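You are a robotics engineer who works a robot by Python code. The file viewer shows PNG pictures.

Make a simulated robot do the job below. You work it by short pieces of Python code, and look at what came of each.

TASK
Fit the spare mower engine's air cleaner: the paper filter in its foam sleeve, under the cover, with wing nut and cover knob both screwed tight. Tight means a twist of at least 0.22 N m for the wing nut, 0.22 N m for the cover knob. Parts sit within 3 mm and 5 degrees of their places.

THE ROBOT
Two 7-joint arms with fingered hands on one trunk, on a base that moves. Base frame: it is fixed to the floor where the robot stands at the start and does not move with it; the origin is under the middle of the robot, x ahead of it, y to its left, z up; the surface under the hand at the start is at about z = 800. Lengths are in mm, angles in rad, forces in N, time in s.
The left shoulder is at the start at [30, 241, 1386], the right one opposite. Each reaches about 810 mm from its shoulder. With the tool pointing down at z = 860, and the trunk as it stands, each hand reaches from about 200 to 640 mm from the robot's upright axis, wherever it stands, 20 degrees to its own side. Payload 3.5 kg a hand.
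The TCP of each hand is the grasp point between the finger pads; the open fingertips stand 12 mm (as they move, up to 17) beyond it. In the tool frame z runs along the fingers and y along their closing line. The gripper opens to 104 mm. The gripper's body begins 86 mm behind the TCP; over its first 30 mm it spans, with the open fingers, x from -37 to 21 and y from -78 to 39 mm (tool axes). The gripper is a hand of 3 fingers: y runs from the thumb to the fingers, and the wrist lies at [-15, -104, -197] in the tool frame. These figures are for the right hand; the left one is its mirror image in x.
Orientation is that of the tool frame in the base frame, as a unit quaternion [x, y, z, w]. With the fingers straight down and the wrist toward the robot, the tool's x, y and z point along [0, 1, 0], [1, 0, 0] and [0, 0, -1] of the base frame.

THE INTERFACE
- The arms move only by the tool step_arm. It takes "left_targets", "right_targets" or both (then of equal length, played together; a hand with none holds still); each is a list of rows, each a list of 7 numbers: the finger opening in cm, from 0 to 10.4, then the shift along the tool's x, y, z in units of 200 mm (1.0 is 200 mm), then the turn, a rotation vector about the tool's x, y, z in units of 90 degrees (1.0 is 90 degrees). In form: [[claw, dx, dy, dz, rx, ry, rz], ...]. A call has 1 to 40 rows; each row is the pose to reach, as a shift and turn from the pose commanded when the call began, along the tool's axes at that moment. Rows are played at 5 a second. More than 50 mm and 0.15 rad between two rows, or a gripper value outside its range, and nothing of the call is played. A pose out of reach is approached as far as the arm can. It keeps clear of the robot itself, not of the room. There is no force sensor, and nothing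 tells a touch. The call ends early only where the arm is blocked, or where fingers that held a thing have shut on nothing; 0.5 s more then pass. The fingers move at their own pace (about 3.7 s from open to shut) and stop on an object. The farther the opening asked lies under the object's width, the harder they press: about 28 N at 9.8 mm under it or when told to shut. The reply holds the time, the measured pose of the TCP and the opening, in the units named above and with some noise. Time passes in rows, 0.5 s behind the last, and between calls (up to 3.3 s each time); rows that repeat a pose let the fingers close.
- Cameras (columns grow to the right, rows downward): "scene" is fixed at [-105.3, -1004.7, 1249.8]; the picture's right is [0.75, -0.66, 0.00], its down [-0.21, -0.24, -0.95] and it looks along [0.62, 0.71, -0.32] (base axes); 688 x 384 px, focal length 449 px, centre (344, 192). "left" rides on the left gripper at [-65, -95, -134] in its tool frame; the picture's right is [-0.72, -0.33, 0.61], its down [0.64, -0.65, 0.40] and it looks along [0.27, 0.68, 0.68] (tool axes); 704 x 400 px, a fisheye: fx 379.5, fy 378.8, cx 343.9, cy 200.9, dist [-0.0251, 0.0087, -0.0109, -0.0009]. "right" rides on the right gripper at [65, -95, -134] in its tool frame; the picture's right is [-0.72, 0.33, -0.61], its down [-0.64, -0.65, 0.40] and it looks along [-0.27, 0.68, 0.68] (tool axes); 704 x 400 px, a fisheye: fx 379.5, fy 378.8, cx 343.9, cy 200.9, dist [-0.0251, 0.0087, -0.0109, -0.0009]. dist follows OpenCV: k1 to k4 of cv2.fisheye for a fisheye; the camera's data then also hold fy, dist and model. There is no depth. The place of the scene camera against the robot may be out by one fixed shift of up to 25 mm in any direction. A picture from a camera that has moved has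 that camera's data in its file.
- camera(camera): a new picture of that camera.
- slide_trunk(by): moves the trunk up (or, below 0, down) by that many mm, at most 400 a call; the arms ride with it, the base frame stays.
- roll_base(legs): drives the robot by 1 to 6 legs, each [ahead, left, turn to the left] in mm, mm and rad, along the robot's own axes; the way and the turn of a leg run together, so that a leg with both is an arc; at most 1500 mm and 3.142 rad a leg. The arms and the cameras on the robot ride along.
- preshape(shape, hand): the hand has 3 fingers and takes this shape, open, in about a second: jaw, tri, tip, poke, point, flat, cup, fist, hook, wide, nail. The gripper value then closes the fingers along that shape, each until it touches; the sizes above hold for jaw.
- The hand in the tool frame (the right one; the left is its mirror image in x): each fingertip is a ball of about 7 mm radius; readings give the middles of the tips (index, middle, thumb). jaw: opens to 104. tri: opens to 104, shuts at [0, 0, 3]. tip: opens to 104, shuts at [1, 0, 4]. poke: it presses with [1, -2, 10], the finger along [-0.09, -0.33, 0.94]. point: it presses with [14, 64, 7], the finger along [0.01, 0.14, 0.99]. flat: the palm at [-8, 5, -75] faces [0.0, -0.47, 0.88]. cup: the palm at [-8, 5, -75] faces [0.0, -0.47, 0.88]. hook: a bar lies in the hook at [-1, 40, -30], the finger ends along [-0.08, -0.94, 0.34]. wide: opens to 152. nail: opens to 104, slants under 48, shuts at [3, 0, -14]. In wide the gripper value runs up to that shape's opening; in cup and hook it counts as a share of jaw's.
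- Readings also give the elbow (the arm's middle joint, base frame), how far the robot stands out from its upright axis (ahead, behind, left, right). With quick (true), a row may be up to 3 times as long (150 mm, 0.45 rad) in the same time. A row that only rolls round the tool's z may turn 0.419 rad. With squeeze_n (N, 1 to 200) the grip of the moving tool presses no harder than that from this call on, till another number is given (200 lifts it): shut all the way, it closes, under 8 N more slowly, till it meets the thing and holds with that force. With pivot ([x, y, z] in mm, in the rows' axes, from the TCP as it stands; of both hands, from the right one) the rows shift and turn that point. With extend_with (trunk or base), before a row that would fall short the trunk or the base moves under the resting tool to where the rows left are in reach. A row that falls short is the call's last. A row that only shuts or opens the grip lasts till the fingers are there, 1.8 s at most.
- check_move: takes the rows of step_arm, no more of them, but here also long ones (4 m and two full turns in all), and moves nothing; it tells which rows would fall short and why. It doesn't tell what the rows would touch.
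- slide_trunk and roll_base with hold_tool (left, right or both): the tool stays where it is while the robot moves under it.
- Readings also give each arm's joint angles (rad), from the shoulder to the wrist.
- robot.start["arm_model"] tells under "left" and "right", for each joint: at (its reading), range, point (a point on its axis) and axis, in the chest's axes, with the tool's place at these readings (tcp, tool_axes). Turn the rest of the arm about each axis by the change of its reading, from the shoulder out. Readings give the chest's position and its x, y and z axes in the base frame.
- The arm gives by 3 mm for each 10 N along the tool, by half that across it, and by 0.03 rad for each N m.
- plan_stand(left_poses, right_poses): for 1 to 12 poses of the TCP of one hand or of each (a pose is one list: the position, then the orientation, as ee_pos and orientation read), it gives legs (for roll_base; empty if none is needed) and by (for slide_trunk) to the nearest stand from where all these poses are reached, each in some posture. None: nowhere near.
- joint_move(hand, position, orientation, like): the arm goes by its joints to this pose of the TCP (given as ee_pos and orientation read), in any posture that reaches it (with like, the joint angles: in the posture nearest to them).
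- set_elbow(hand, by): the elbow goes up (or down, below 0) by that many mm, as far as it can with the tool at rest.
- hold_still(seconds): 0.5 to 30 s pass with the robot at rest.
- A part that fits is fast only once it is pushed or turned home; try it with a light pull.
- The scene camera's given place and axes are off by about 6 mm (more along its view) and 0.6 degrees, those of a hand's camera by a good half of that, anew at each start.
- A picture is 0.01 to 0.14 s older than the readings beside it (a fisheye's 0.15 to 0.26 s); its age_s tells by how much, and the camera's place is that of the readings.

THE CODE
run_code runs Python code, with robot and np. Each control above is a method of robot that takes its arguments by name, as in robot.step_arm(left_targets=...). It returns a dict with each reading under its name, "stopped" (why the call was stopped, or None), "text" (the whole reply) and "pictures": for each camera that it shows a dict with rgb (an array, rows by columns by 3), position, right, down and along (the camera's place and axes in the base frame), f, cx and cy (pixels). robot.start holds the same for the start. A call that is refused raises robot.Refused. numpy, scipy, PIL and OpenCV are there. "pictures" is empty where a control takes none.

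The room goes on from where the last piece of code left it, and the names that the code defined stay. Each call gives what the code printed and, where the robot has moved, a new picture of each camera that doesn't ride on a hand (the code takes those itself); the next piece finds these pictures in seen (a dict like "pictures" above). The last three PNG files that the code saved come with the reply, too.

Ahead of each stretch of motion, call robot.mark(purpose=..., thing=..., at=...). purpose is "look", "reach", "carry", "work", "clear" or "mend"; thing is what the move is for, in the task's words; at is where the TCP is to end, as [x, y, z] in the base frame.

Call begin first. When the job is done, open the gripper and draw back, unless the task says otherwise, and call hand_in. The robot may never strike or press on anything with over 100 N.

Request:
begin()

```text
The code runs in /workdir/runs/start0.
time_s: 0.0
left_ee_pos: [469.7, -39.4, 1230.5]
left_orientation: [0.707, 0.707, 0.0, 0.0]
left_width: 103.8
left_shape: jaw
left_fingertips: [[-4.9, 58.0, 3.1], [11.0, 58.8, 4.2], [0.6, -58.9, 1.9]]
left_joint angles: [1.168, -0.047, -0.953, 1.677, 0.407, -1.984, 1.073]
left_elbow: [308.9, 201.8, 1280.4]
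right_ee_pos: [346.4, -448.2, 1219.9]
right_orientation: [0.707, 0.707, 0.0, -0.001]
right_width: 103.6
right_shape: jaw
right_fingertips: [[6.1, 57.7, 2.6], [-10.8, 59.6, 3.9], [0.3, -58.8, 1.7]]
right_joint angles: [-0.014, 2.56, -0.665, 2.222, 0.84, 0.079, 1.452]
right_elbow: [64.1, -419.3, 1629.3]
trunk travel left (down, up): [-481.0, 273.0]
robot x, y, heading: [-0.6, 0.8, 0.002]
stands out: [547.0, 240.0, 302.0, 513.0]
chest position: [11.1, 0.6, 1386.4]
chest axes: [[0.9996, 0.0, -0.0283], [0.0, 1.0, 0.0], [0.0283, 0.0, 0.9996]]
at 0 s; pictures: scene
```

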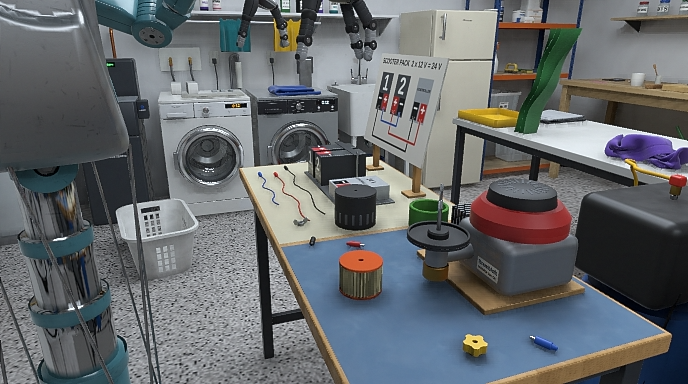

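```python
import numpy as np, cv2
from PIL import Image
print(robot.start.keys())
print(robot.start['arm_model'])
P={}
for c in ['scene','left','right']:
    r=robot.camera(camera=c)
    p=r['pictures'][c]; P[c]=p
    print({k:v for k,v in p.items() if k!='rgb'})
    Image.fromarray(p['rgb']).resize((p['rgb'].shape[1]*2,p['rgb'].shape[0]*2),Image.LANCZOS).save(c+'.png')
print(r['text'])
```

```text
dict_keys(['stopped', 'text', 'time_s', 'left_ee_pos', 'left_orientation', 'left_width', 'left_shape', 'left_fingertips', 'left_joint angles', 'left_elbow', 'right_ee_pos', 'right_orientation', 'right_width', 'right_shape', 'right_fingertips', 'right_joint angles', 'right_elbow', 'trunk travel left (down, up)', 'robot x, y, heading', 'stands out', 'chest position', 'chest axes', 'pictures', 'arm_model'])
{'left': {'at': [1.16832, -0.04782, -0.9533, 1.67796, 0.40649, -1.98461, 1.0725], 'range': [[-1.15192, 2.96706], [-0.40143, 2.56563], [-2.56563, 2.56563], [0.03491, 2.51327], [-2.86234, 2.86234], [-2.00713, 2.00713], [-3.00197, 3.00197]], 'point': [[20.0, 173.5, 0.0], [20.0, 240.5, 0.0], [103.1, 236.2, -35.4], [302.7, 202.7, -102.3], [337.7, 127.2, -59.5], [355.0, -25.2, 51.6], [389.3, -25.1, 8.6]], 'axis': [[0.0, -1.0, 0.0], [0.3917, 0.0, 0.9201], [-0.919, 0.0477, 0.3913], [-0.3448, -0.5783, -0.7394], [-0.0916, 0.8046, -0.5867], [-0.686, -0.478, -0.5485], [-0.624, -0.001, 0.7814]], 'slides': [False, False, False, False, False, False, False], 'tcp': [465.0, -40.0, -142.7], 'tool_axes': [[-0.0008, 1.0, 0.0007], [0.9996, 0.0008, 0.0281], [0.0281, 0.0007, -0.9996]]}, 'right': {'at': [-0.01379, 2.56005, -0.66549, 2.22146, 0.83915, 0.07802, 1.45211], 'range': [[-1.15192, 2.96706], [-0.40143, 2.56563], [-2.56563, 2.56563], [0.03491, 2.51327], [-2.86234, 2.86234], [-2.00713, 2.00713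], [-3.00197, 3.00197]], 'point': [[20.0, -173.5, 0.0], [20.0, -240.5, 0.0], [21.0, -290.2, 75.6], [45.9, -421.0, 241.9], [114.6, -449.5, 185.0], [231.0, -464.2, 36.5], [265.4, -464.2, -6.5]], 'axis': [[0.0, -1.0, 0.0], [-0.9999, 0.0, 0.0138], [0.0116, -0.5494, 0.8355], [0.6234, 0.6572, 0.4235], [0.615, -0.0777, -0.7847], [0.7757, -0.1186, 0.6198], [0.6242, -0.0003, -0.7813]], 'slides': [False, False, False, False, False, False, False], 'tcp': [341.0, -449.2, -157.7], 'tool_axes': [[0.0004, 1.0, -0.0001], [0.9996, -0.0004, 0.0283], [0.0283, -0.0001, -0.9996]]}}
{'position': array([ -105.3, -1004.7,  1249.8]), 'right': array([ 0.7543, -0.6566,  0.    ]), 'down': array([-0.2122, -0.2438, -0.9463]), 'along': array([ 0.6213,  0.7138, -0.3232]), 'f': 449.1, 'cx': 344.0, 'cy': 192.0, 'age_s': 0.08}
{'position': array([ 375.6, -104.2, 1364.6]), 'right': array([-0.3252, -0.7188, -0.6146]), 'down': array([-0.6534,  0.6406, -0.4034]), 'along': array([ 0.6836,  0.2704, -0.6779]), 'f': 379.5, 'cx': 343.9, 'cy': 200.9, 'fy': 378.8, 'dist': array([-0.0251,  0.0087, -0.0109, -0.0009]), 'model': 'fisheye', 'age_s': 0.178}
{'position': array([ 251.7, -385.9, 1354.2]), 'right': array([ 0.325 , -0.7188,  0.6146]), 'down': array([-0.6528, -0.6406, -0.4041]), 'along': array([ 0.6842, -0.2699, -0.6775]), 'f': 379.5, 'cx': 343.9, 'cy': 200.9, 'fy': 378.8, 'dist': array([-0.0251,  0.0087, -0.0109, -0.0009]), 'model': 'fisheye', 'age_s': 0.236}
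taken
at 0 s; pictures: scene.png, left.png, right.png
```

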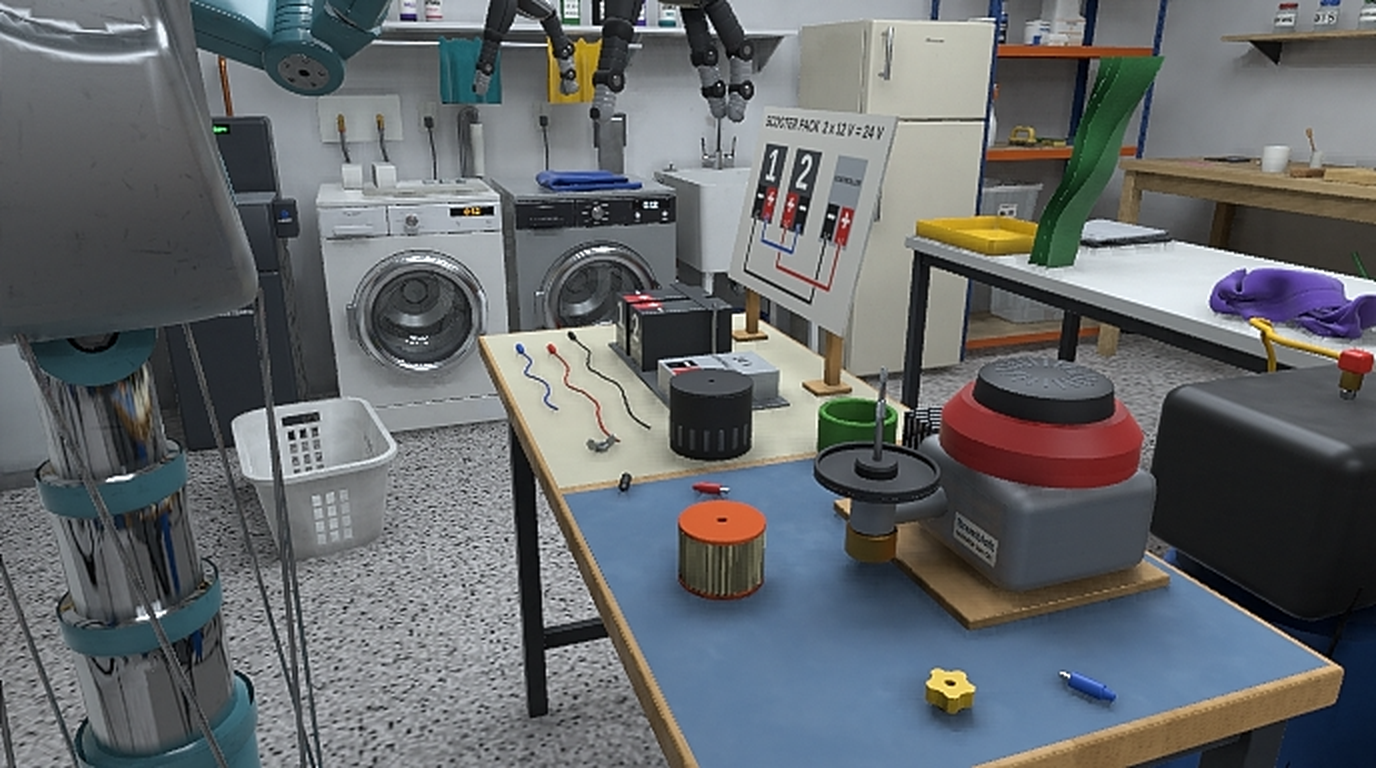

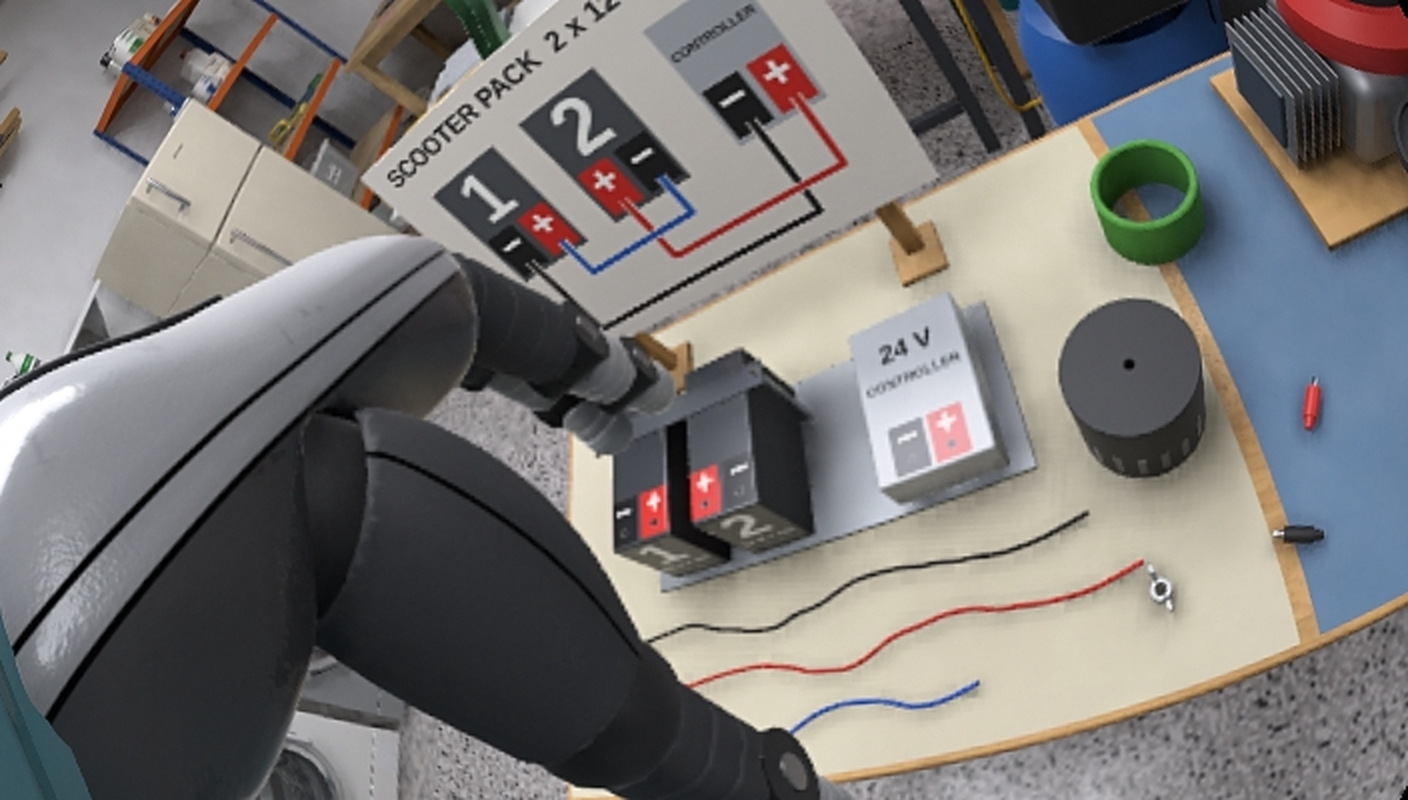

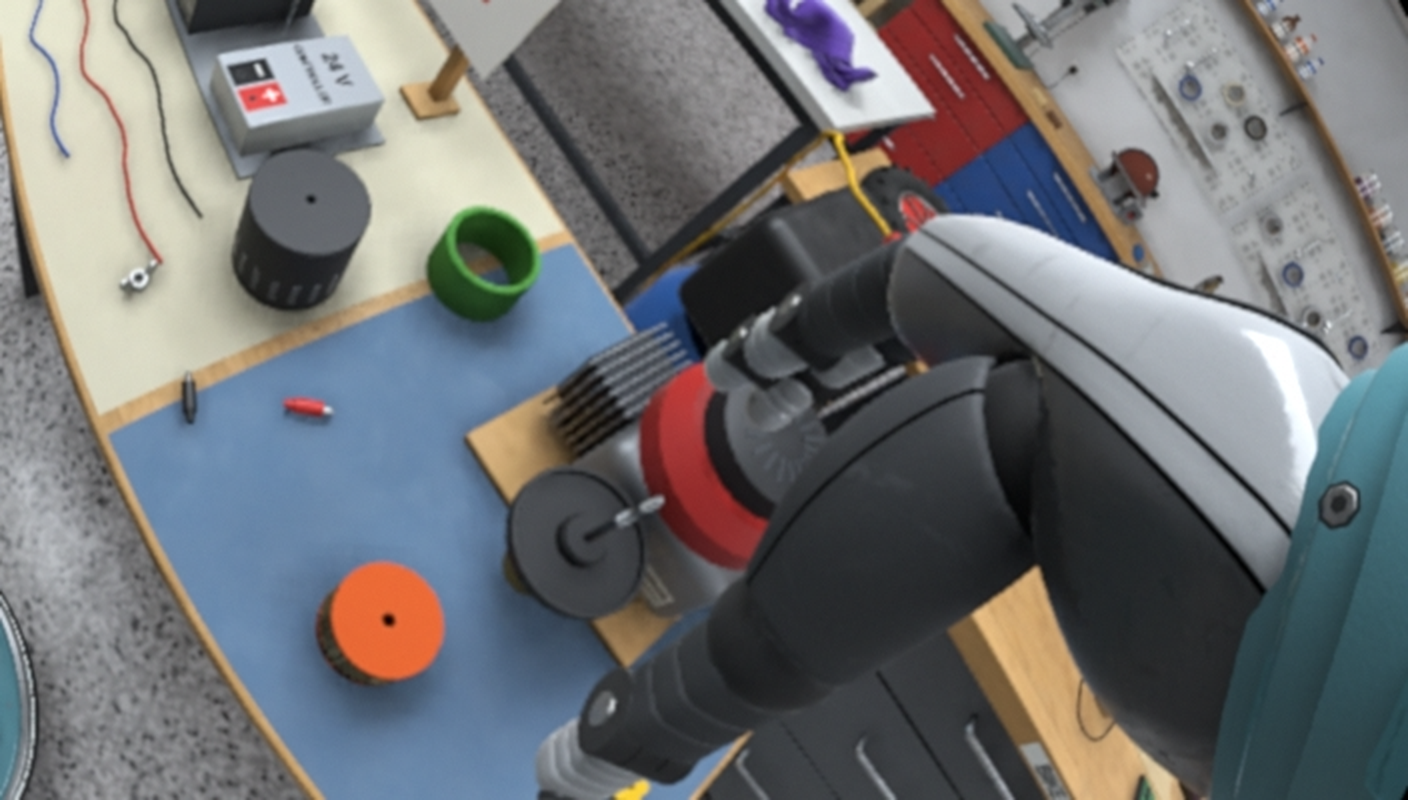

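```python
from scipy.spatial.transform import Rotation as Rot
from scipy.optimize import least_squares
def grab(c,n=6):
    ims=[];ps=[]
    for i in range(n):
        p=robot.camera(camera=c)['pictures'][c]; ims.append(p['rgb'].astype(float)); ps.append(p)
    p=dict(ps[-1]); p['rgb']=np.mean(ims,0)
    for k in ['position','right','down','along']:
        p[k]=np.mean([np.array(q[k],float) for q in ps],0)
    return p
def camR(p):
    M=np.array([p['right'],p['down'],p['along']],float)
    U,S,Vt=np.linalg.svd(M); return U@Vt
def proj(p,X):
    X=np.atleast_2d(np.array(X,float)); Y=(X-p['position'])@camR(p).T
    if p.get('model')=='fisheye':
        r=np.hypot(Y[:,0],Y[:,1]); th=np.arctan2(r,Y[:,2]); k=p['dist']
        td=th*(1+k[0]*th**2+k[1]*th**4+k[2]*th**6+k[3]*th**8)
        s=td/np.maximum(r,1e-9)
        return np.c_[p['cx']+p['f']*Y[:,0]*s,p['cy']+p['fy']*Y[:,1]*s]
    return np.c_[p['cx']+p['f']*Y[:,0]/Y[:,2],p['cy']+p['f']*Y[:,1]/Y[:,2]]
def ray(p,u,v):
    if p.get('model')=='fisheye':
        a=(u-p['cx'])/p['f'];b=(v-p['cy'])/p['fy'];td=np.hypot(a,b);th=td;k=p['dist']
        for i in range(30): th=td/(1+k[0]*th**2+k[1]*th**4+k[2]*th**6+k[3]*th**8)
        d=np.array([a/td*np.sin(th),b/td*np.sin(th),np.cos(th)])
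    else:
        d=np.array([(u-p['cx'])/p['f'],(v-p['cy'])/p['f'],1]);d/=np.linalg.norm(d)
    return camR(p).T@d
def onz(p,u,v,z):
    d=ray(p,u,v);o=p['position'];return o+d*(z-o[2])/d[2]
def tri(obs):
    A=np.zeros((3,3));b=np.zeros(3)
    for p,u,v in obs:
        d=ray(p,u,v);M=np.eye(3)-np.outer(d,d);A+=M;b+=M@p['position']
    X=np.linalg.solve(A,b)
    return X,[np.round(proj(p,X)[0]-[u,v],1) for p,u,v in obs]
def crop(p,u0,v0,u1,v1,s=None,name='crop.png',pts=None,gamma=1.0,grid=True,curves=None):
    im=np.clip(p['rgb'],0,255).astype(np.float32)
    if s is None: s=max(1,int(min(1300/(u1-u0),1000/(v1-v0))))
    u0,v0,u1,v1=[int(a) for a in (u0,v0,u1,v1)]
    u0=max(u0,0);v0=max(v0,0)
    c=im[v0:v1,u0:u1]
    c=cv2.resize(c,None,fx=s,fy=s,interpolation=cv2.INTER_CUBIC)
    c=np.ascontiguousarray((255*(np.clip(c,0,255)/255)**gamma).astype(np.uint8))
    f=lambda u,v:(int(round((u-u0+.5)*s-.5)),int(round((v-v0+.5)*s-.5)))
    st=10 if s>=5 else (20 if s>=3 else 50)
    if grid:
        for u in range((u0//st+1)*st,u1,st):
            x,_=f(u,0);cv2.line(c,(x,0),(x,8),(255,255,0),1);cv2.putText(c,str(u),(x-13,20),0,0.4,(255,255,0),1)
            for v in range((v0//st+1)*st,v1,st):
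                cv2.circle(c,f(u,v),1,(255,255,0),-1)
        for v in range((v0//st+1)*st,v1,st):
            _,y=f(0,v);cv2.line(c,(0,y),(8,y),(255,255,0),1);cv2.putText(c,str(v),(10,y+4),0,0.4,(255,255,0),1)
    if pts is not None:
        for u,v in pts: cv2.drawMarker(c,f(u,v),(255,0,255),cv2.MARKER_CROSS,9,1)
    if curves is not None:
        for cu in curves:
            for u,v in cu: cv2.circle(c,f(u,v),1,(0,255,255),-1)
    if name: Image.fromarray(c).save(name)
    return c
def circ(c,r,n=72):
    t=np.linspace(0,2*np.pi,n,endpoint=False);return np.array(c,float)+np.c_[r*np.cos(t),r*np.sin(t),0*t]
S0=grab('scene',10);L0=grab('left',10);R0=grab('right',10)
print(robot.camera(camera='scene'))if False else None
crop(S0,290,170,480,310,name='a.png',gamma=0.8)
crop(R0,140,200,350,360,name='b.png',gamma=0.8)
crop(L0,510,60,680,320,name='c.png',gamma=0.8)
```

```text
at 0 s; pictures: a.png, b.png, c.png
```

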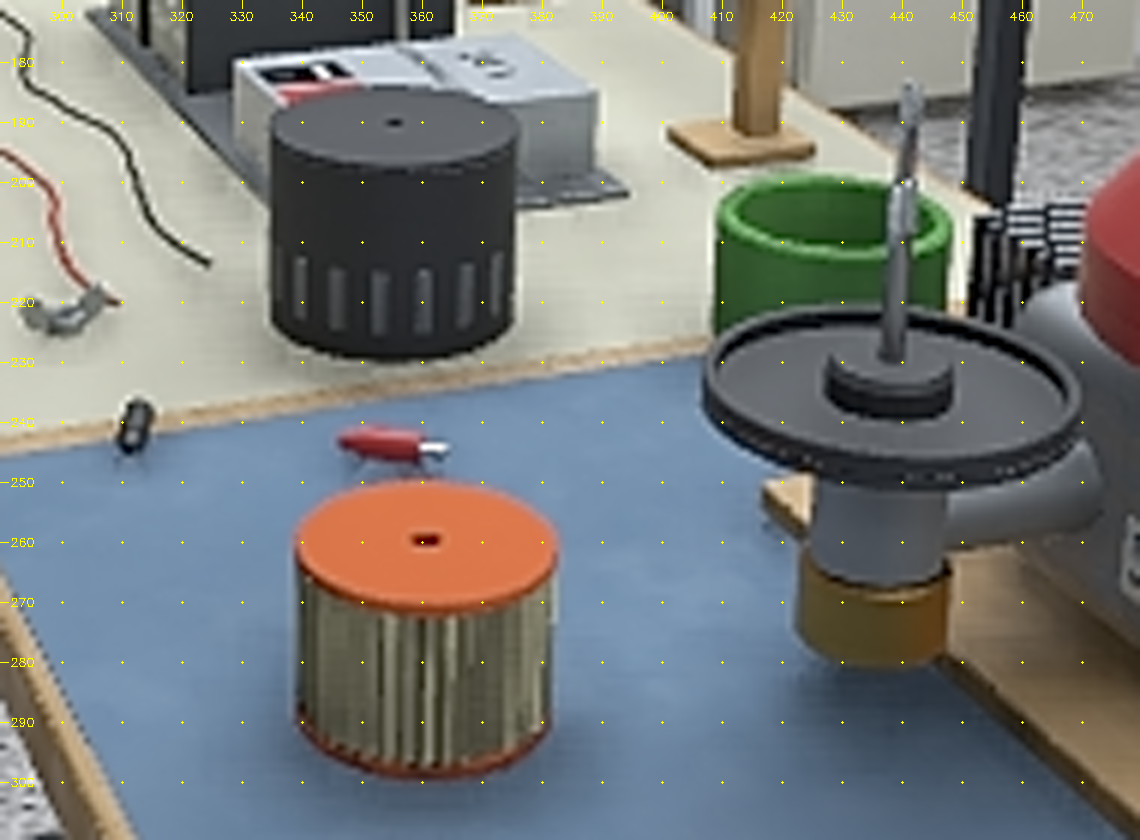

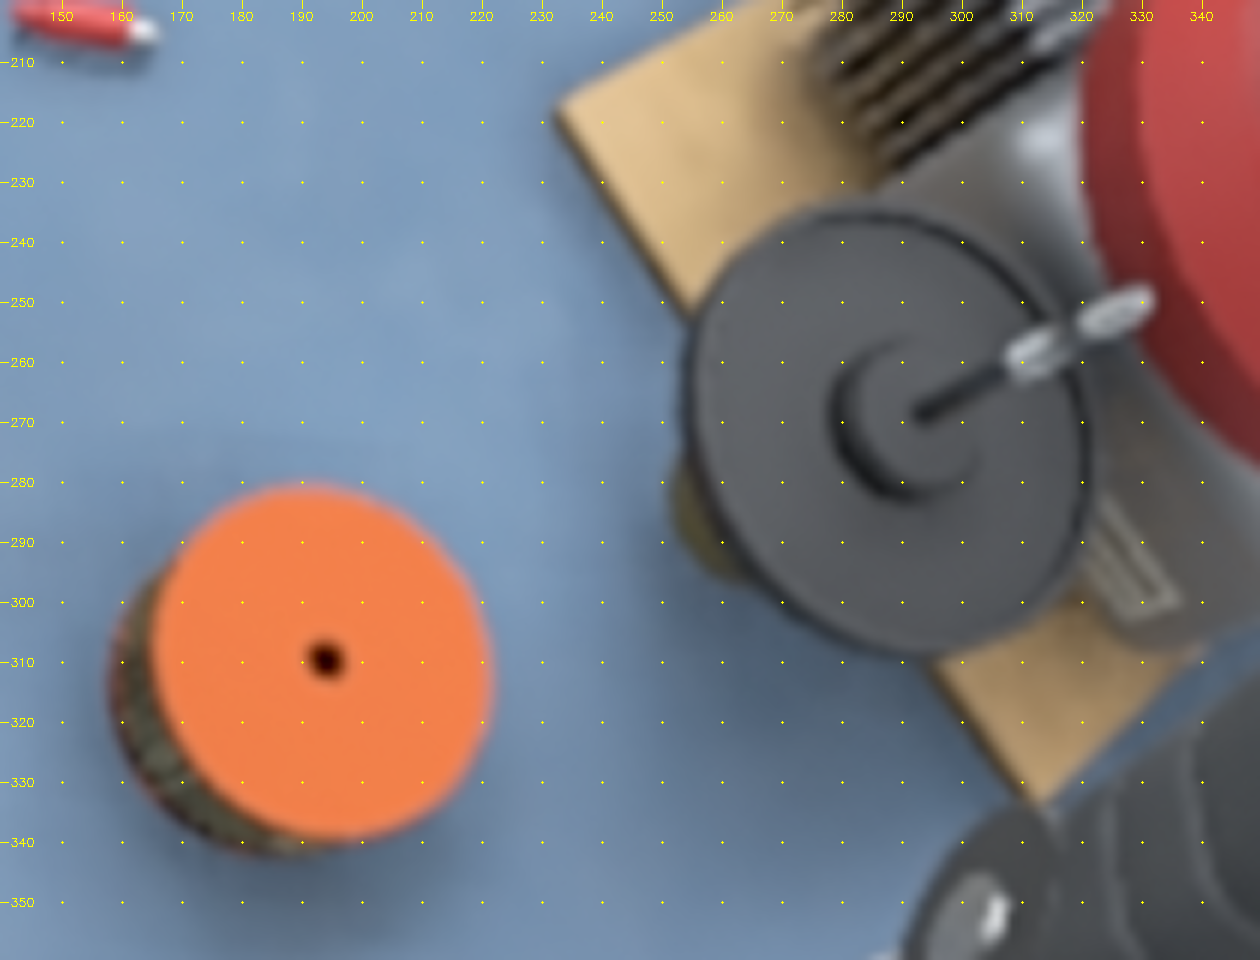

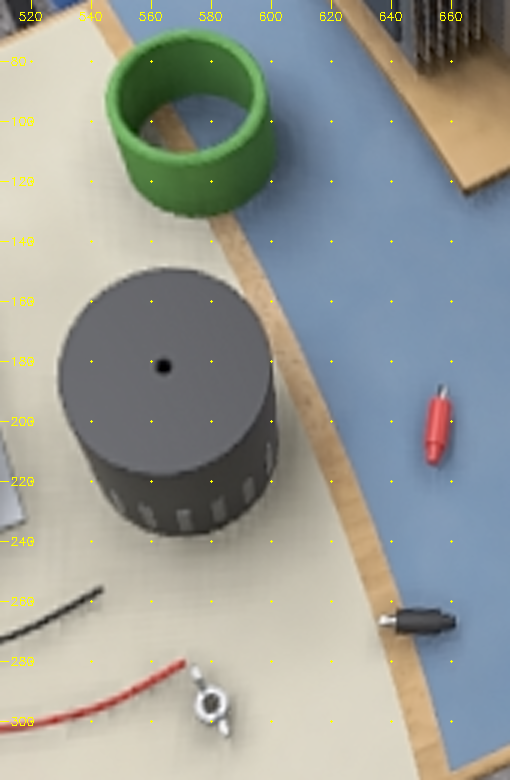

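```python
crop(R0,40,60,290,230,name='a.png',gamma=0.8)
c1=crop(L0,555,270,605,320,s=12,name=None)
c2=crop(R0,45,115,95,165,s=12,name=None)
c3=crop(S0,280,200,330,250,s=12,name=None)
c4=crop(S0,450,320,500,370,s=12,name=None)
Image.fromarray(np.vstack([np.hstack([c1,c2]),np.hstack([c3,c4])])).save('b.png')
crop(L0,510,50,704,200,name='c.png',gamma=0.8)
```

```text
at 0 s; pictures: a.png, b.png, c.png
```

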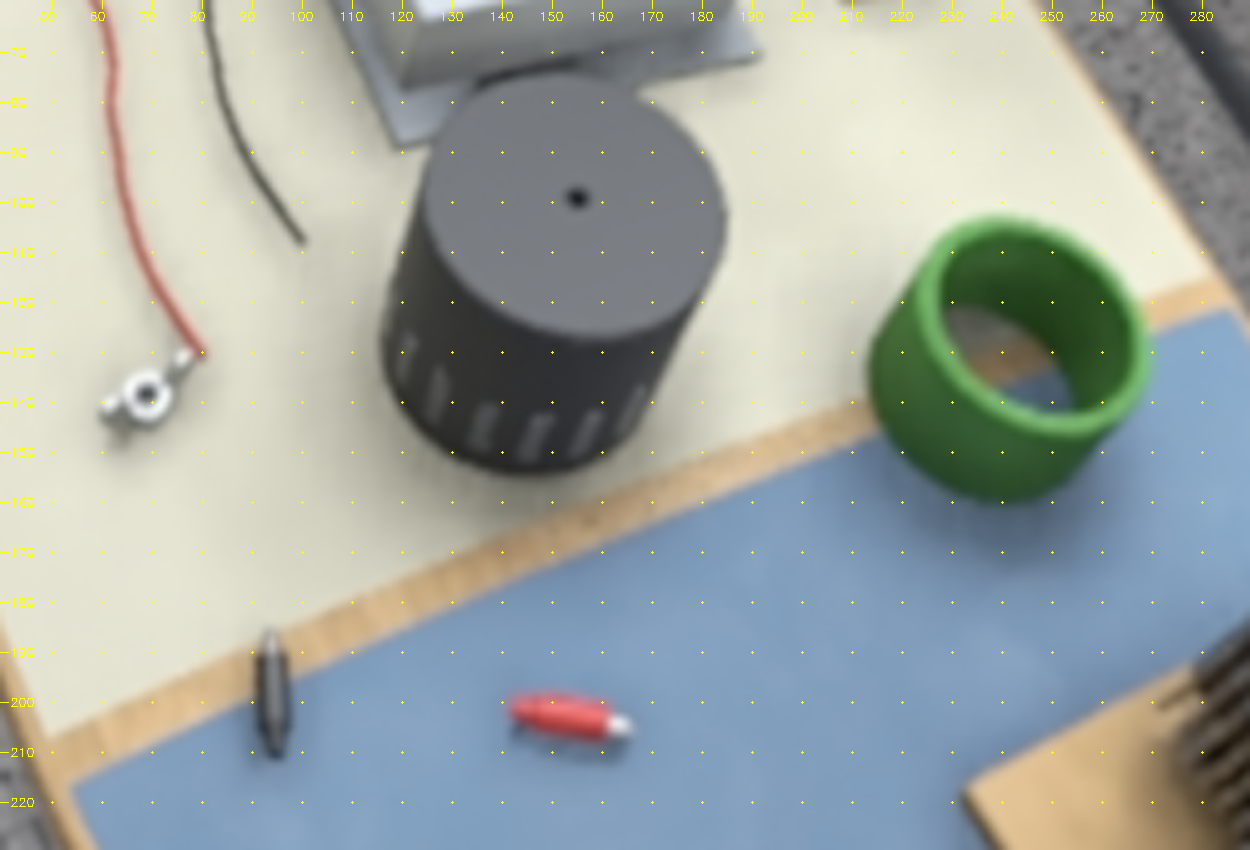

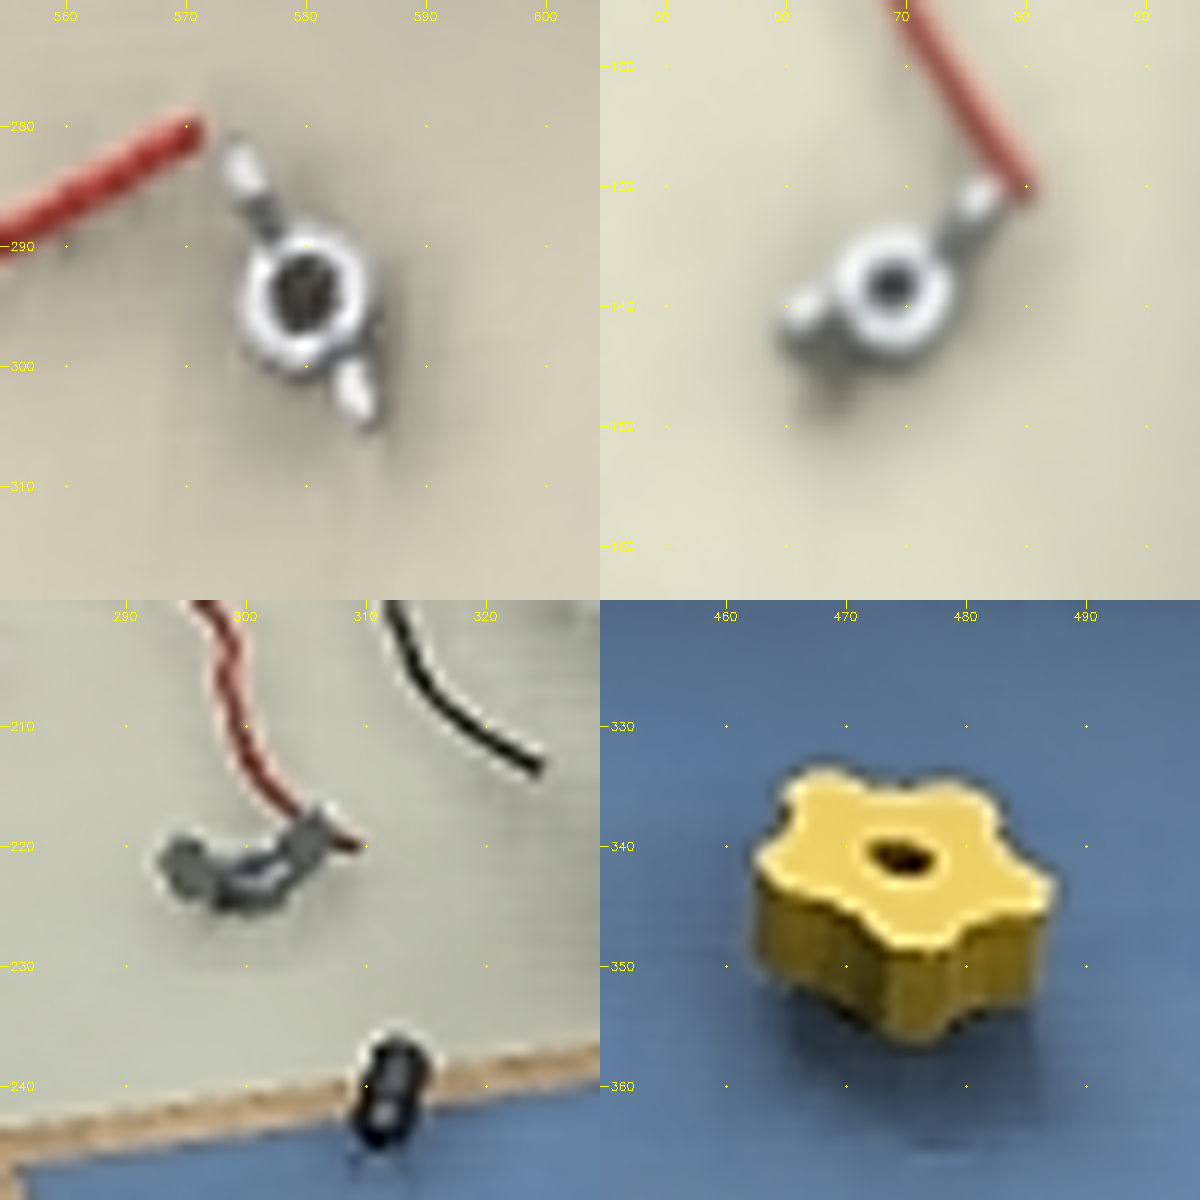

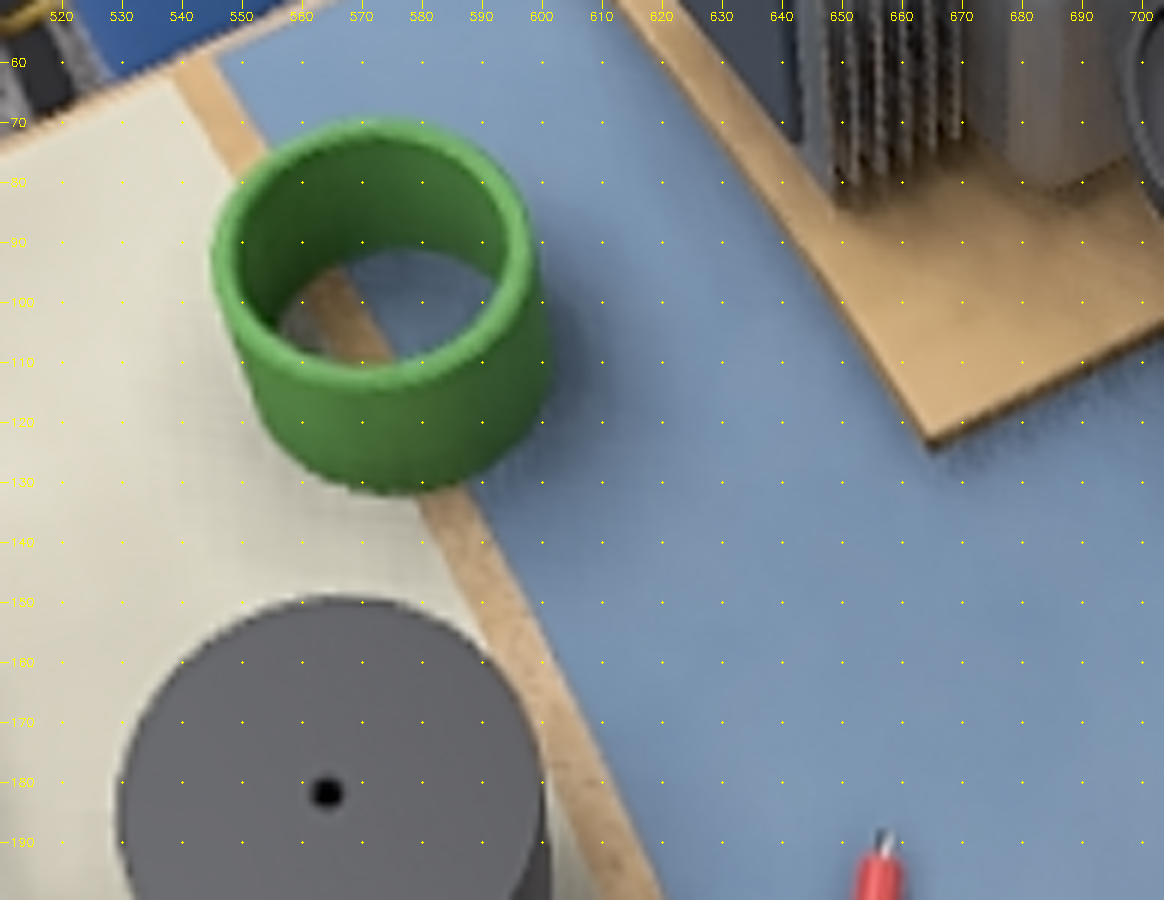

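```python
pts0={'cover':{'S':(355.4,190.1),'R':(155.0,99.1),'L':(564.2,181.8)},
'wing':{'S':(300.5,221.7),'R':(68.8,138.2),'L':(579.8,293.9)},
'bw':{'S':(324.6,213.7),'R':(100.5,108.3),'L':(544,256)},
'rw':{'S':(309.3,220.2),'R':(80.6,130.8),'L':(571.3,280.3)},
'board':{'S':(416.8,250.5),'R':(232.5,217.5),'L':(664.8,122.5)},
'filter':{'S':(360.6,259.7),'R':(193.9,309.7)},
'stud':{'S':(441.5,184.2),'R':(330.0,249.5)},
'studb':{'S':(438.6,229.2),'R':(293.3,268.5)},
'bluec':{'S':(280.7,246.7),'R':(54,217),'L':(659.5,316.5)},
'redtip':{'S':(364.5,244.8),'R':(166,205.3),'L':(657.3,188.3)},
'bluef':{'R':(285,121.2),'L':(545.8,59.8)}}
cams={'S':S0,'R':R0,'L':L0}
for k,o in pts0.items():
    X,e=tri([(cams[c],*uv) for c,uv in o.items()]); print(k,X.round(1),e)
    if 'L' in o:
        X,e=tri([(cams[c],*uv) for c,uv in o.items() if c!='S']); print('   LR',X.round(1),e)
def adj(p,d):
    q=dict(p); M=Rot.from_rotvec(d[3:]).as_matrix()
    q['position']=p['position']+d[:3]
    for k in ['right','down','along']: q[k]=M@p[k]
    return q
names=list(pts0)
X0=np.array([tri([(cams[c],*uv) for c,uv in pts0[k].items()])[0] for k in names])
def res(x):
    C={c:adj(cams[c],x[6*i:6*i+6]) for i,c in enumerate('SRL')}
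    X=x[18:].reshape(-1,3); r=[]
    for k,Xk in zip(names,X):
        for c,uv in pts0[k].items(): r+=list((proj(C[c],Xk)[0]-uv)/0.4)
    r+=list(x[0:3]/14)+list(x[3:6]/0.007)+list(x[6:9]/2.2)+list(x[9:12]/0.004)+list(x[12:15]/2.2)+list(x[15:18]/0.004)
    return np.array(r)
s=least_squares(res,np.r_[np.zeros(18),X0.ravel()])
print(s.cost,s.x[:18].reshape(3,6).round(4))
for k,X in zip(names,s.x[18:].reshape(-1,3)): print(k,X.round(1))
Sa,Ra,La=[adj(cams[c],s.x[6*i:6*i+6]) for i,c in enumerate('SRL')]
```

```text
cover [ 610.3 -216.7  888.9] [array([-2.5,  0.9]), array([-0.5,  1.4]), array([-2. , -5.5])]
   LR [ 605.6 -215.   891.4] [array([-2.7,  1.3]), array([-1. , -3.4])]
wing [ 493.2 -141.7  813.3] [array([-2.3,  0.4]), array([-1.5,  1.3]), array([-1.2, -6. ])]
   LR [ 490.  -140.5  815.2] [array([-3.2,  1.3]), array([-0.7, -4.1])]
bw [ 576.8 -133.7  809.8] [array([-2.3,  0.7]), array([-1.4,  0.9]), array([-1.2, -6. ])]
   LR [ 573.9 -132.2  809.7] [array([-3.2,  1.4]), array([-0.8, -3.9])]
rw [ 518.7 -144.   810.8] [array([-2.4,  0.5]), array([-1.6,  1.2]), array([-1.2, -6.3])]
   LR [ 515.6 -142.7  811.9] [array([-3.4,  1.4]), array([-0.8, -4.3])]
board [ 590.6 -438.3  811.6] [array([-2.5,  0.7]), array([0.3, 2.3]), array([-2.3, -3.6])]
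   LR [ 583.7 -433.1  820.6] [array([-2.1,  1.1]), array([-0.8, -2.4])]
filter [ 408.2 -460.2  861.3] [array([-0.5,  0.2]), array([ 0.7, -0.3])]
stud [ 529.3 -540.1 1001.4] [array([-0.8,  0.6]), array([ 1.3, -0.5])]
studb [ 529.7 -540.1  913.3] [array([-1.1,  0.7]), array([ 1.5, -0.6])]
bluec [ 386.4 -216.2  805.7] [array([-1.9,  0.2]), array([-2.4,  1.5]), array([-1., -6.])]
   LR [ 384.4 -215.1  807. ] [array([-3.7,  1.6]), array([-0.7, -4.6])]
redtip [ 527.6 -339.1  809.4] [array([-2.6,  0.6]), array([-0.5,  2. ]), array([-2.1, -4.8])]
   LR [ 522.9 -336.2  815.1] [array([-2.8,  1.4]), array([-0.9, -3.3])]
bluef [ 860.7 -398.5  808.2] [array([-1.3,  0.7]), array([-0.6, -1.5])]
   LR [ 860.7 -398.5  808.2] [array([-1.3,  0.7]), array([-0.6, -1.5])]
14.112408102958142 [[ 4.2769e+00  8.5535e+00 -2.2312e+00 -2.8000e-03 -6.0000e-04  8.6000e-03]
 [-4.7587e+00  1.3941e+00  2.1759e+00  1.1000e-03  2.3000e-03  2.0000e-03]
 [ 4.6531e+00 -1.6054e+00 -2.1209e+00  1.5000e-03 -3.0000e-03  2.0000e-04]]
cover [ 606.6 -213.   890.6]
wing [ 491.  -138.5  813.1]
bw [ 574.  -130.4  810.3]
rw [ 516.3 -140.7  810.8]
board [ 587.8 -433.5  813.9]
filter [ 401.2 -457.2  864.1]
stud [ 520.8 -535.7 1004. ]
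studb [ 520.9 -535.6  916.6]
bluec [ 384.8 -213.3  804.5]
redtip [ 525.3 -335.1  810.6]
bluef [ 862.6 -396.6  806.8]
at 0 s; pictures: none, as the robot has not moved
```

```python
from scipy.ndimage import map_coordinates, gaussian_filter
def samp(p,uv):
    return np.stack([map_coordinates(p['rgb'][:,:,k],[uv[...,1],uv[...,0]],order=1,mode='nearest') for k in range(3)],-1)
def edges(p,c,r,w=3.0,n=90,arc=None,thr=4):
    t=np.linspace(0,2*np.pi,n,endpoint=False) if arc is None else np.linspace(np.radians(arc[0]),np.radians(arc[1]),n)
    f=lambda t:proj(p,np.array(c,float)+np.c_[r*np.cos(t),r*np.sin(t),0*t])
    uv=f(t);tg=f(t+1e-3)-uv;tg/=np.linalg.norm(tg,axis=1)[:,None];nr=np.c_[tg[:,1],-tg[:,0]]
    s=np.arange(-w,w+.01,.1);out=[]
    for a,b in zip(uv,nr):
        g=np.linalg.norm(samp(p,a+(s+.6)[:,None]*b)-samp(p,a+(s-.6)[:,None]*b),axis=1)
        i=g.argmax()
        if 0<i<len(s)-1 and g[i]>thr:
            m=(np.abs(s-s[i])<1.5)&(g>0.7*g[i]); out.append(a+b*np.average(s[m],weights=g[m]-0.7*g[i]+1e-9))
    return np.array(out)
def fitc(p,E,z):
    X=np.array([onz(p,u,v,z) for u,v in E])[:,:2]
    c=X.mean(0);s=least_squares(lambda x:np.hypot(*(X-x[:2]).T)-x[2],[*c,40],loss='soft_l1',f_scale=0.3)
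    return s.x,np.median(np.abs(s.fun))
def ring(p,c,r,w=3,arc=None,it=3):
    c=np.array(c,float)
    for i in range(it):
        E=edges(p,c,r,w=w if i==0 else min(w,2),arc=arc);x,e=fitc(p,E,c[2]);c[:2]=x[:2];r=x[2]
    return c.round(2),round(r,2),round(e,2)
print('filter',ring(Ra,[401,-457,864],39),ring(Sa,[401,-457,864],39))
print('cover',ring(Ra,[606.6,-213,890.6],50),ring(La,[606.6,-213,890.6],50),ring(Sa,[606.6,-213,890.6],50))
X,e=tri([(Ra,246.5,124.5),(La,572,91.7),(Sa,428.7,205.5)]);print('sleeve',X,e)
for p,pp in [(La,[(545,93),(598.5,92),(572,69),(572,114.5),(548.5,93),(594.5,91.5),(572,72),(571,110.5)]),(Ra,[(223,120),(270,130),(227.5,118),(265.5,130)]),(Sa,[(408.8,206),(448.5,206.5),(412.5,205.5),(444.5,206)])]:
    print([np.hypot(*(onz(p,u,v,X[2])-X)[:2]).round(1) for u,v in pp])
print('knob',onz(Sa,474.6,341.1,820))
print([np.round(onz(Sa,u,v,820)-onz(Sa,474.6,341.1,820),1) for u,v in [(462.3,341),(467,333.8),(480.5,335),(487.5,343.5),(476,348.7)]])
sl=X
cur=[circ([401.2,-457.2,864],39.5),circ([401.2,-457.2,804],39.5),circ([606.6,-213,890.6],50),circ([606.6,-213,805],50),circ(sl,46),circ([sl[0],sl[1],805],46),circ([520.8,-535.7,912],56),circ([520.8,-535.7,916.6],19.5),circ([520.8,-535.7,906.6],19.5)]
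crop(Sa,290,170,480,310,name='a.png',gamma=0.8,curves=[proj(Sa,c) for c in cur],pts=proj(Sa,[[520.8,-535.7,z] for z in (950,960,970,980,990,1000)])+[4,0])
crop(Ra,110,60,350,360,name='b.png',gamma=0.8,curves=[proj(Ra,c) for c in cur],s=4)
crop(La,510,50,704,250,name='c.png',gamma=0.8,curves=[proj(La,c) for c in cur])
```

```text
filter (array([ 401.29, -457.11,  864.  ]), np.float64(40.11), np.float64(0.08)) (array([ 401.38, -456.82,  864.  ]), np.float64(39.98), np.float64(0.33))
cover (array([ 606.33, -212.76,  890.6 ]), np.float64(51.63), np.float64(0.24)) (array([ 606.83, -213.13,  890.6 ]), np.float64(51.84), np.float64(0.28)) (array([ 606.71, -212.74,  890.6 ]), np.float64(52.07), np.float64(0.87))
sleeve [ 729.66439735 -346.2048804   857.4998211 ] [array([ 0.4, -0.1]), array([0. , 0.1]), array([-0.2,  0.1])]
[np.float64(48.9), np.float64(47.2), np.float64(51.0), np.float64(46.4), np.float64(42.5), np.float64(40.1), np.float64(44.0), np.float64(38.5)]
[np.float64(47.6), np.float64(48.4), np.float64(38.9), np.float64(38.7)]
[np.float64(49.0), np.float64(48.3), np.float64(39.3), np.float64(38.9)]
knob [ 412.71468126 -696.82517929  820.        ]
[array([-13.8,  12. ,   0. ]), array([ 6.2, 17.7,  0. ]), array([19.4,  2.6,  0. ]), array([  9.8, -15.6,   0. ]), array([-13.3, -11.4,   0. ])]
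at 0 s; pictures: a.png, b.png, c.png
```

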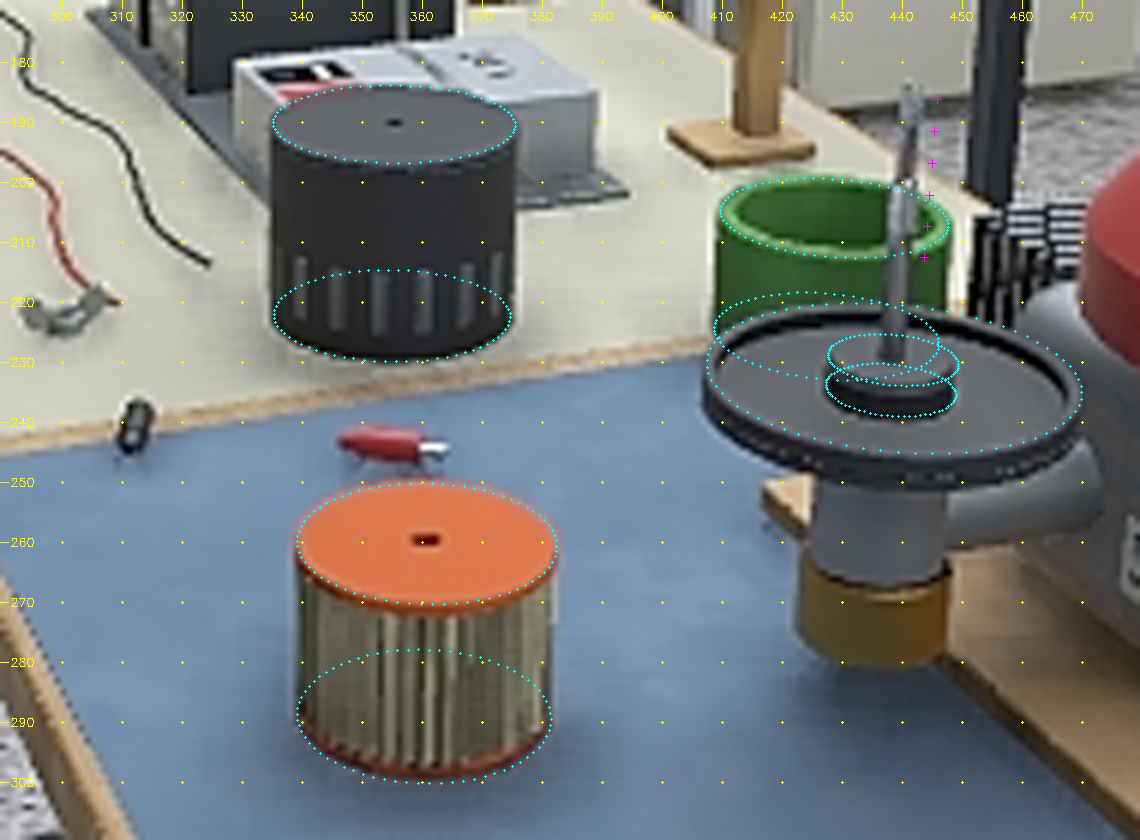

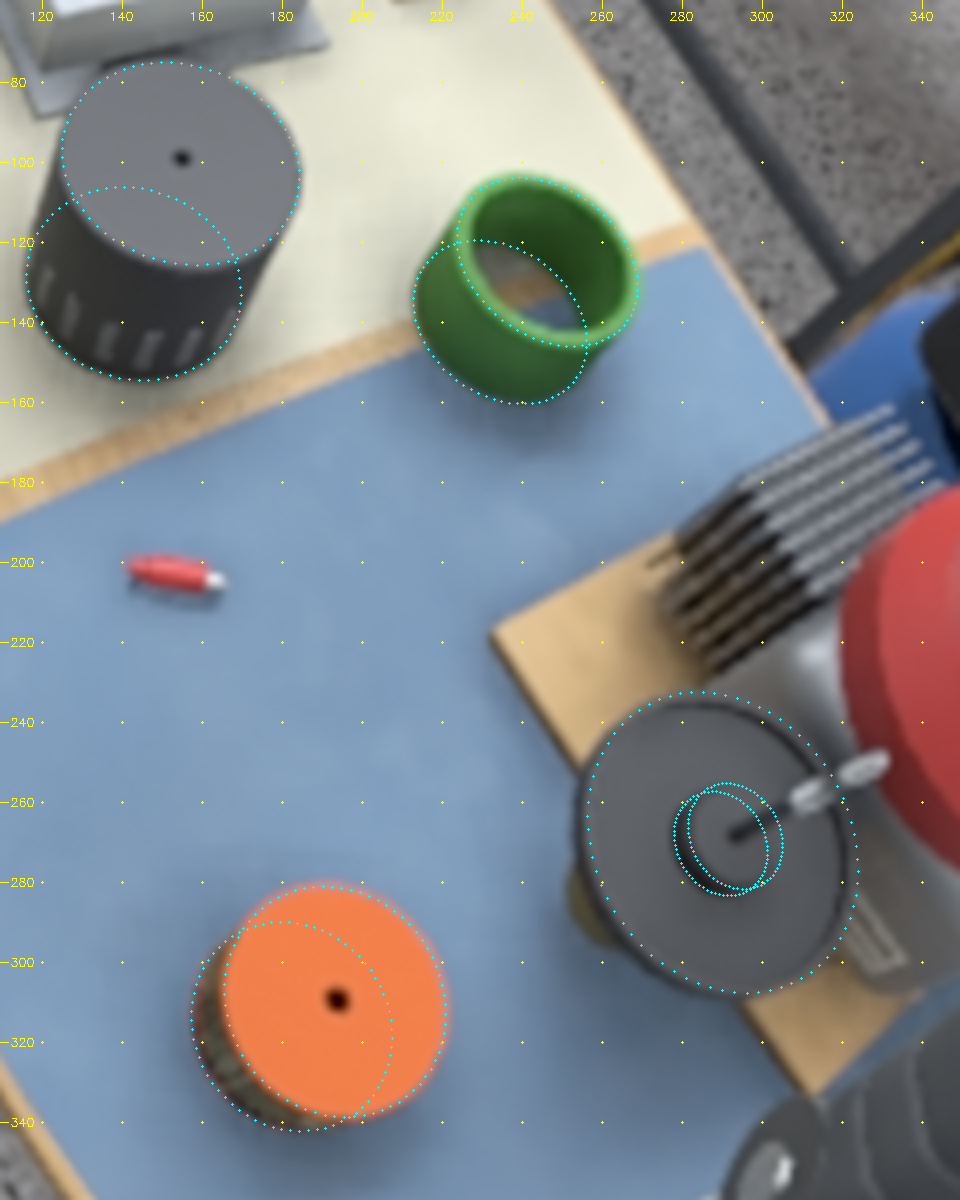

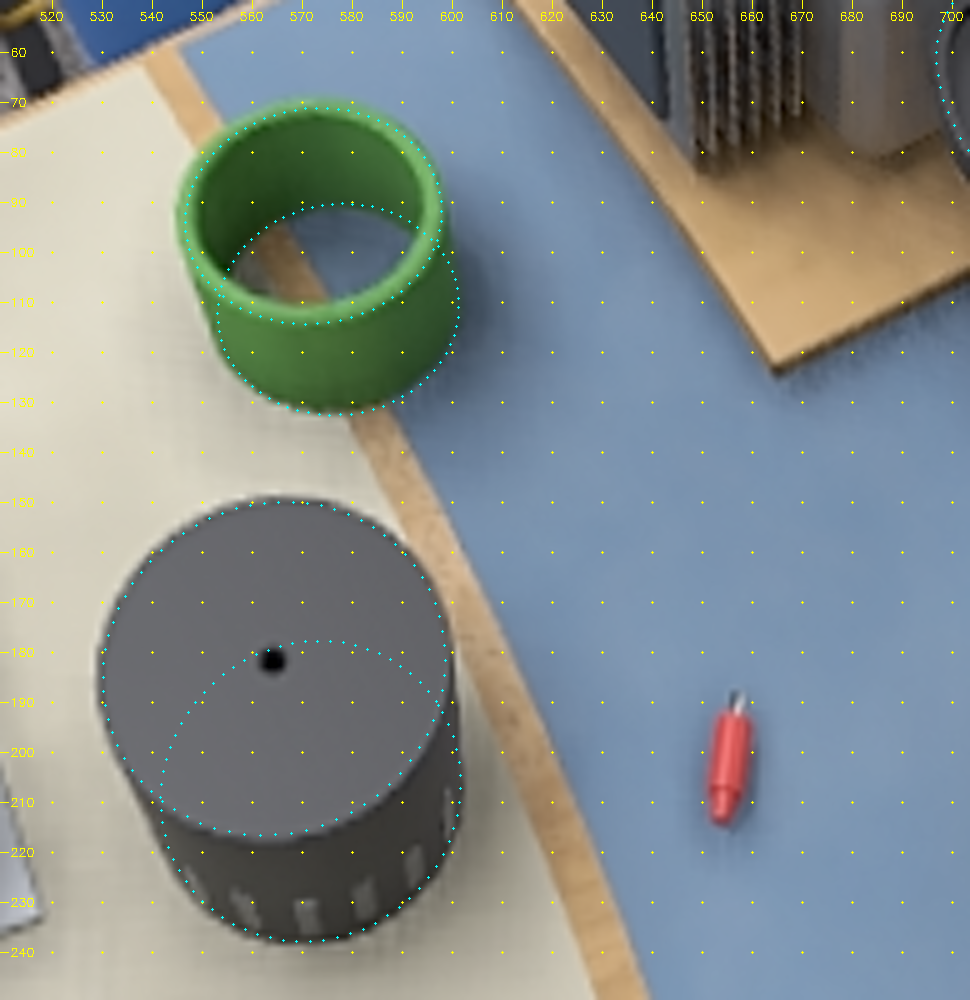

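```python
for uv in [(240,169),(279,247),(336,383),(671,334),(515,375)]: print(uv,onz(Sa,*uv,805).round(0))
print('leg',onz(Sa,268,357,0).round(0))
for nm,o in {'sign top right':[(Sa,449,57)],}.items(): pass
print('sign foot',onz(Sa,413,194,812).round(0),onz(Sa,375,167,812).round(0))
print('sign TL',tri([(Sa,382.5,53.5),(La,182,88)]))
print('sign BR',tri([(Sa,421,168),(La,468,89)]))
print('engine top',tri([(Sa,522,188),(Ra,396,223)]))
AM=robot.start['arm_model']
def fk(hand,q,full=False):
    m=AM[hand];Rm=np.eye(3);t=np.zeros(3);pts=[];axs=[]
    for i in range(7):
        a=np.array(m['axis'][i]);a=a/np.linalg.norm(a);p=np.array(m['point'][i])
        pts.append(Rm@p+t);axs.append(Rm@a)
        th=q[i]-m['at'][i];K=np.array([[0,-a[2],a[1]],[a[2],0,-a[0]],[-a[1],a[0],0]])
        Ri=np.eye(3)+np.sin(th)*K+(1-np.cos(th))*K@K
        t=t+Rm@(p-Ri@p);Rm=Rm@Ri
    P_=Rm@np.array(m['tcp'])+t;R_=Rm@np.array(m['tool_axes']).T
    return (P_,R_,np.array(pts),np.array(axs)) if full else (P_,R_)
st=robot.start
Cx=np.array(st['chest axes']).T;Cp=np.array(st['chest position'])
p,R_,pts,axs=fk('right',st['right_joint angles'],True);print(Cx@p+Cp,(pts@Cx.T+Cp).round(0))
def Rdown(yaw):
    # yaw: direction of tool y (thumb->fingers) in base, deg
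    a=np.radians(yaw);y=np.array([np.cos(a),np.sin(a),0]);z=np.array([0,0,-1.]);return np.c_[np.cross(y,z),y,z]
def Q(R_): return [float(v) for v in Rot.from_matrix(R_).as_quat()]
poses=[[401,-457,850]+Q(Rdown(0)),[521,-536,1060]+Q(Rdown(0)),[730,-346,840]+Q(Rdown(10)),[491,-138,815]+Q(Rdown(80)),[606,-213,875]+Q(Rdown(30)),[413,-697,815]+Q(Rdown(0)),[521,-536,975]+Q(Rdown(80)),[521,-536,975]+Q(Rdown(-60))]
print(robot.plan_stand(right_poses=poses)['text'])
for a,b in [((574.6,283.2),(76.2,131)),((584,302.5),(61.5,140.2))]: print(tri([(La,*a),(Ra,*b)]))
```

```text
(240, 169) [618. 412. 805.]
(279, 247) [ 380. -211.  805.]
(336, 383) [ 211. -616.  805.]
(671, 334) [ 683. -878.  805.]
(515, 375) [ 410. -766.  805.]
leg [659. 371.   0.]
sign foot [ 868. -178.  812.] [987. 104. 812.]
sign TL (array([1058.69256776,  152.35340983, 1198.95703301]), [array([ 0.4, -0.8]), array([0.8, 1.3])])
sign BR (array([ 849.36050895, -217.16628116,  903.20874086]), [array([-0.1,  0.1]), array([-0.1, -0.2])])
engine top (array([ 649.02012819, -620.05998909,  992.66856858]), [array([ 1.2, -1.2]), array([-1.7,  0.7])])
[ 347.49282101 -448.01933882 1219.04475482] [[  31. -173. 1386.]
 [  31. -240. 1386.]
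 [  34. -290. 1461.]
 [  64. -420. 1627.]
 [ 131. -449. 1568.]
 [ 243. -463. 1416.]
 [ 276. -463. 1372.]]
legs: [[75.0, -75.0, 0.0], [0.0, 0.0, 0.262]]
by: -200.0
(array([ 506.13540853, -140.87582874,  821.47725543]), [array([0.1, 0.4]), array([ 0.3, -0.1])])
(array([ 475.6088379 , -135.87356364,  821.23305059]), [array([-0. , -0.1]), array([-0.1,  0. ])])
at 0 s; pictures: scene
```

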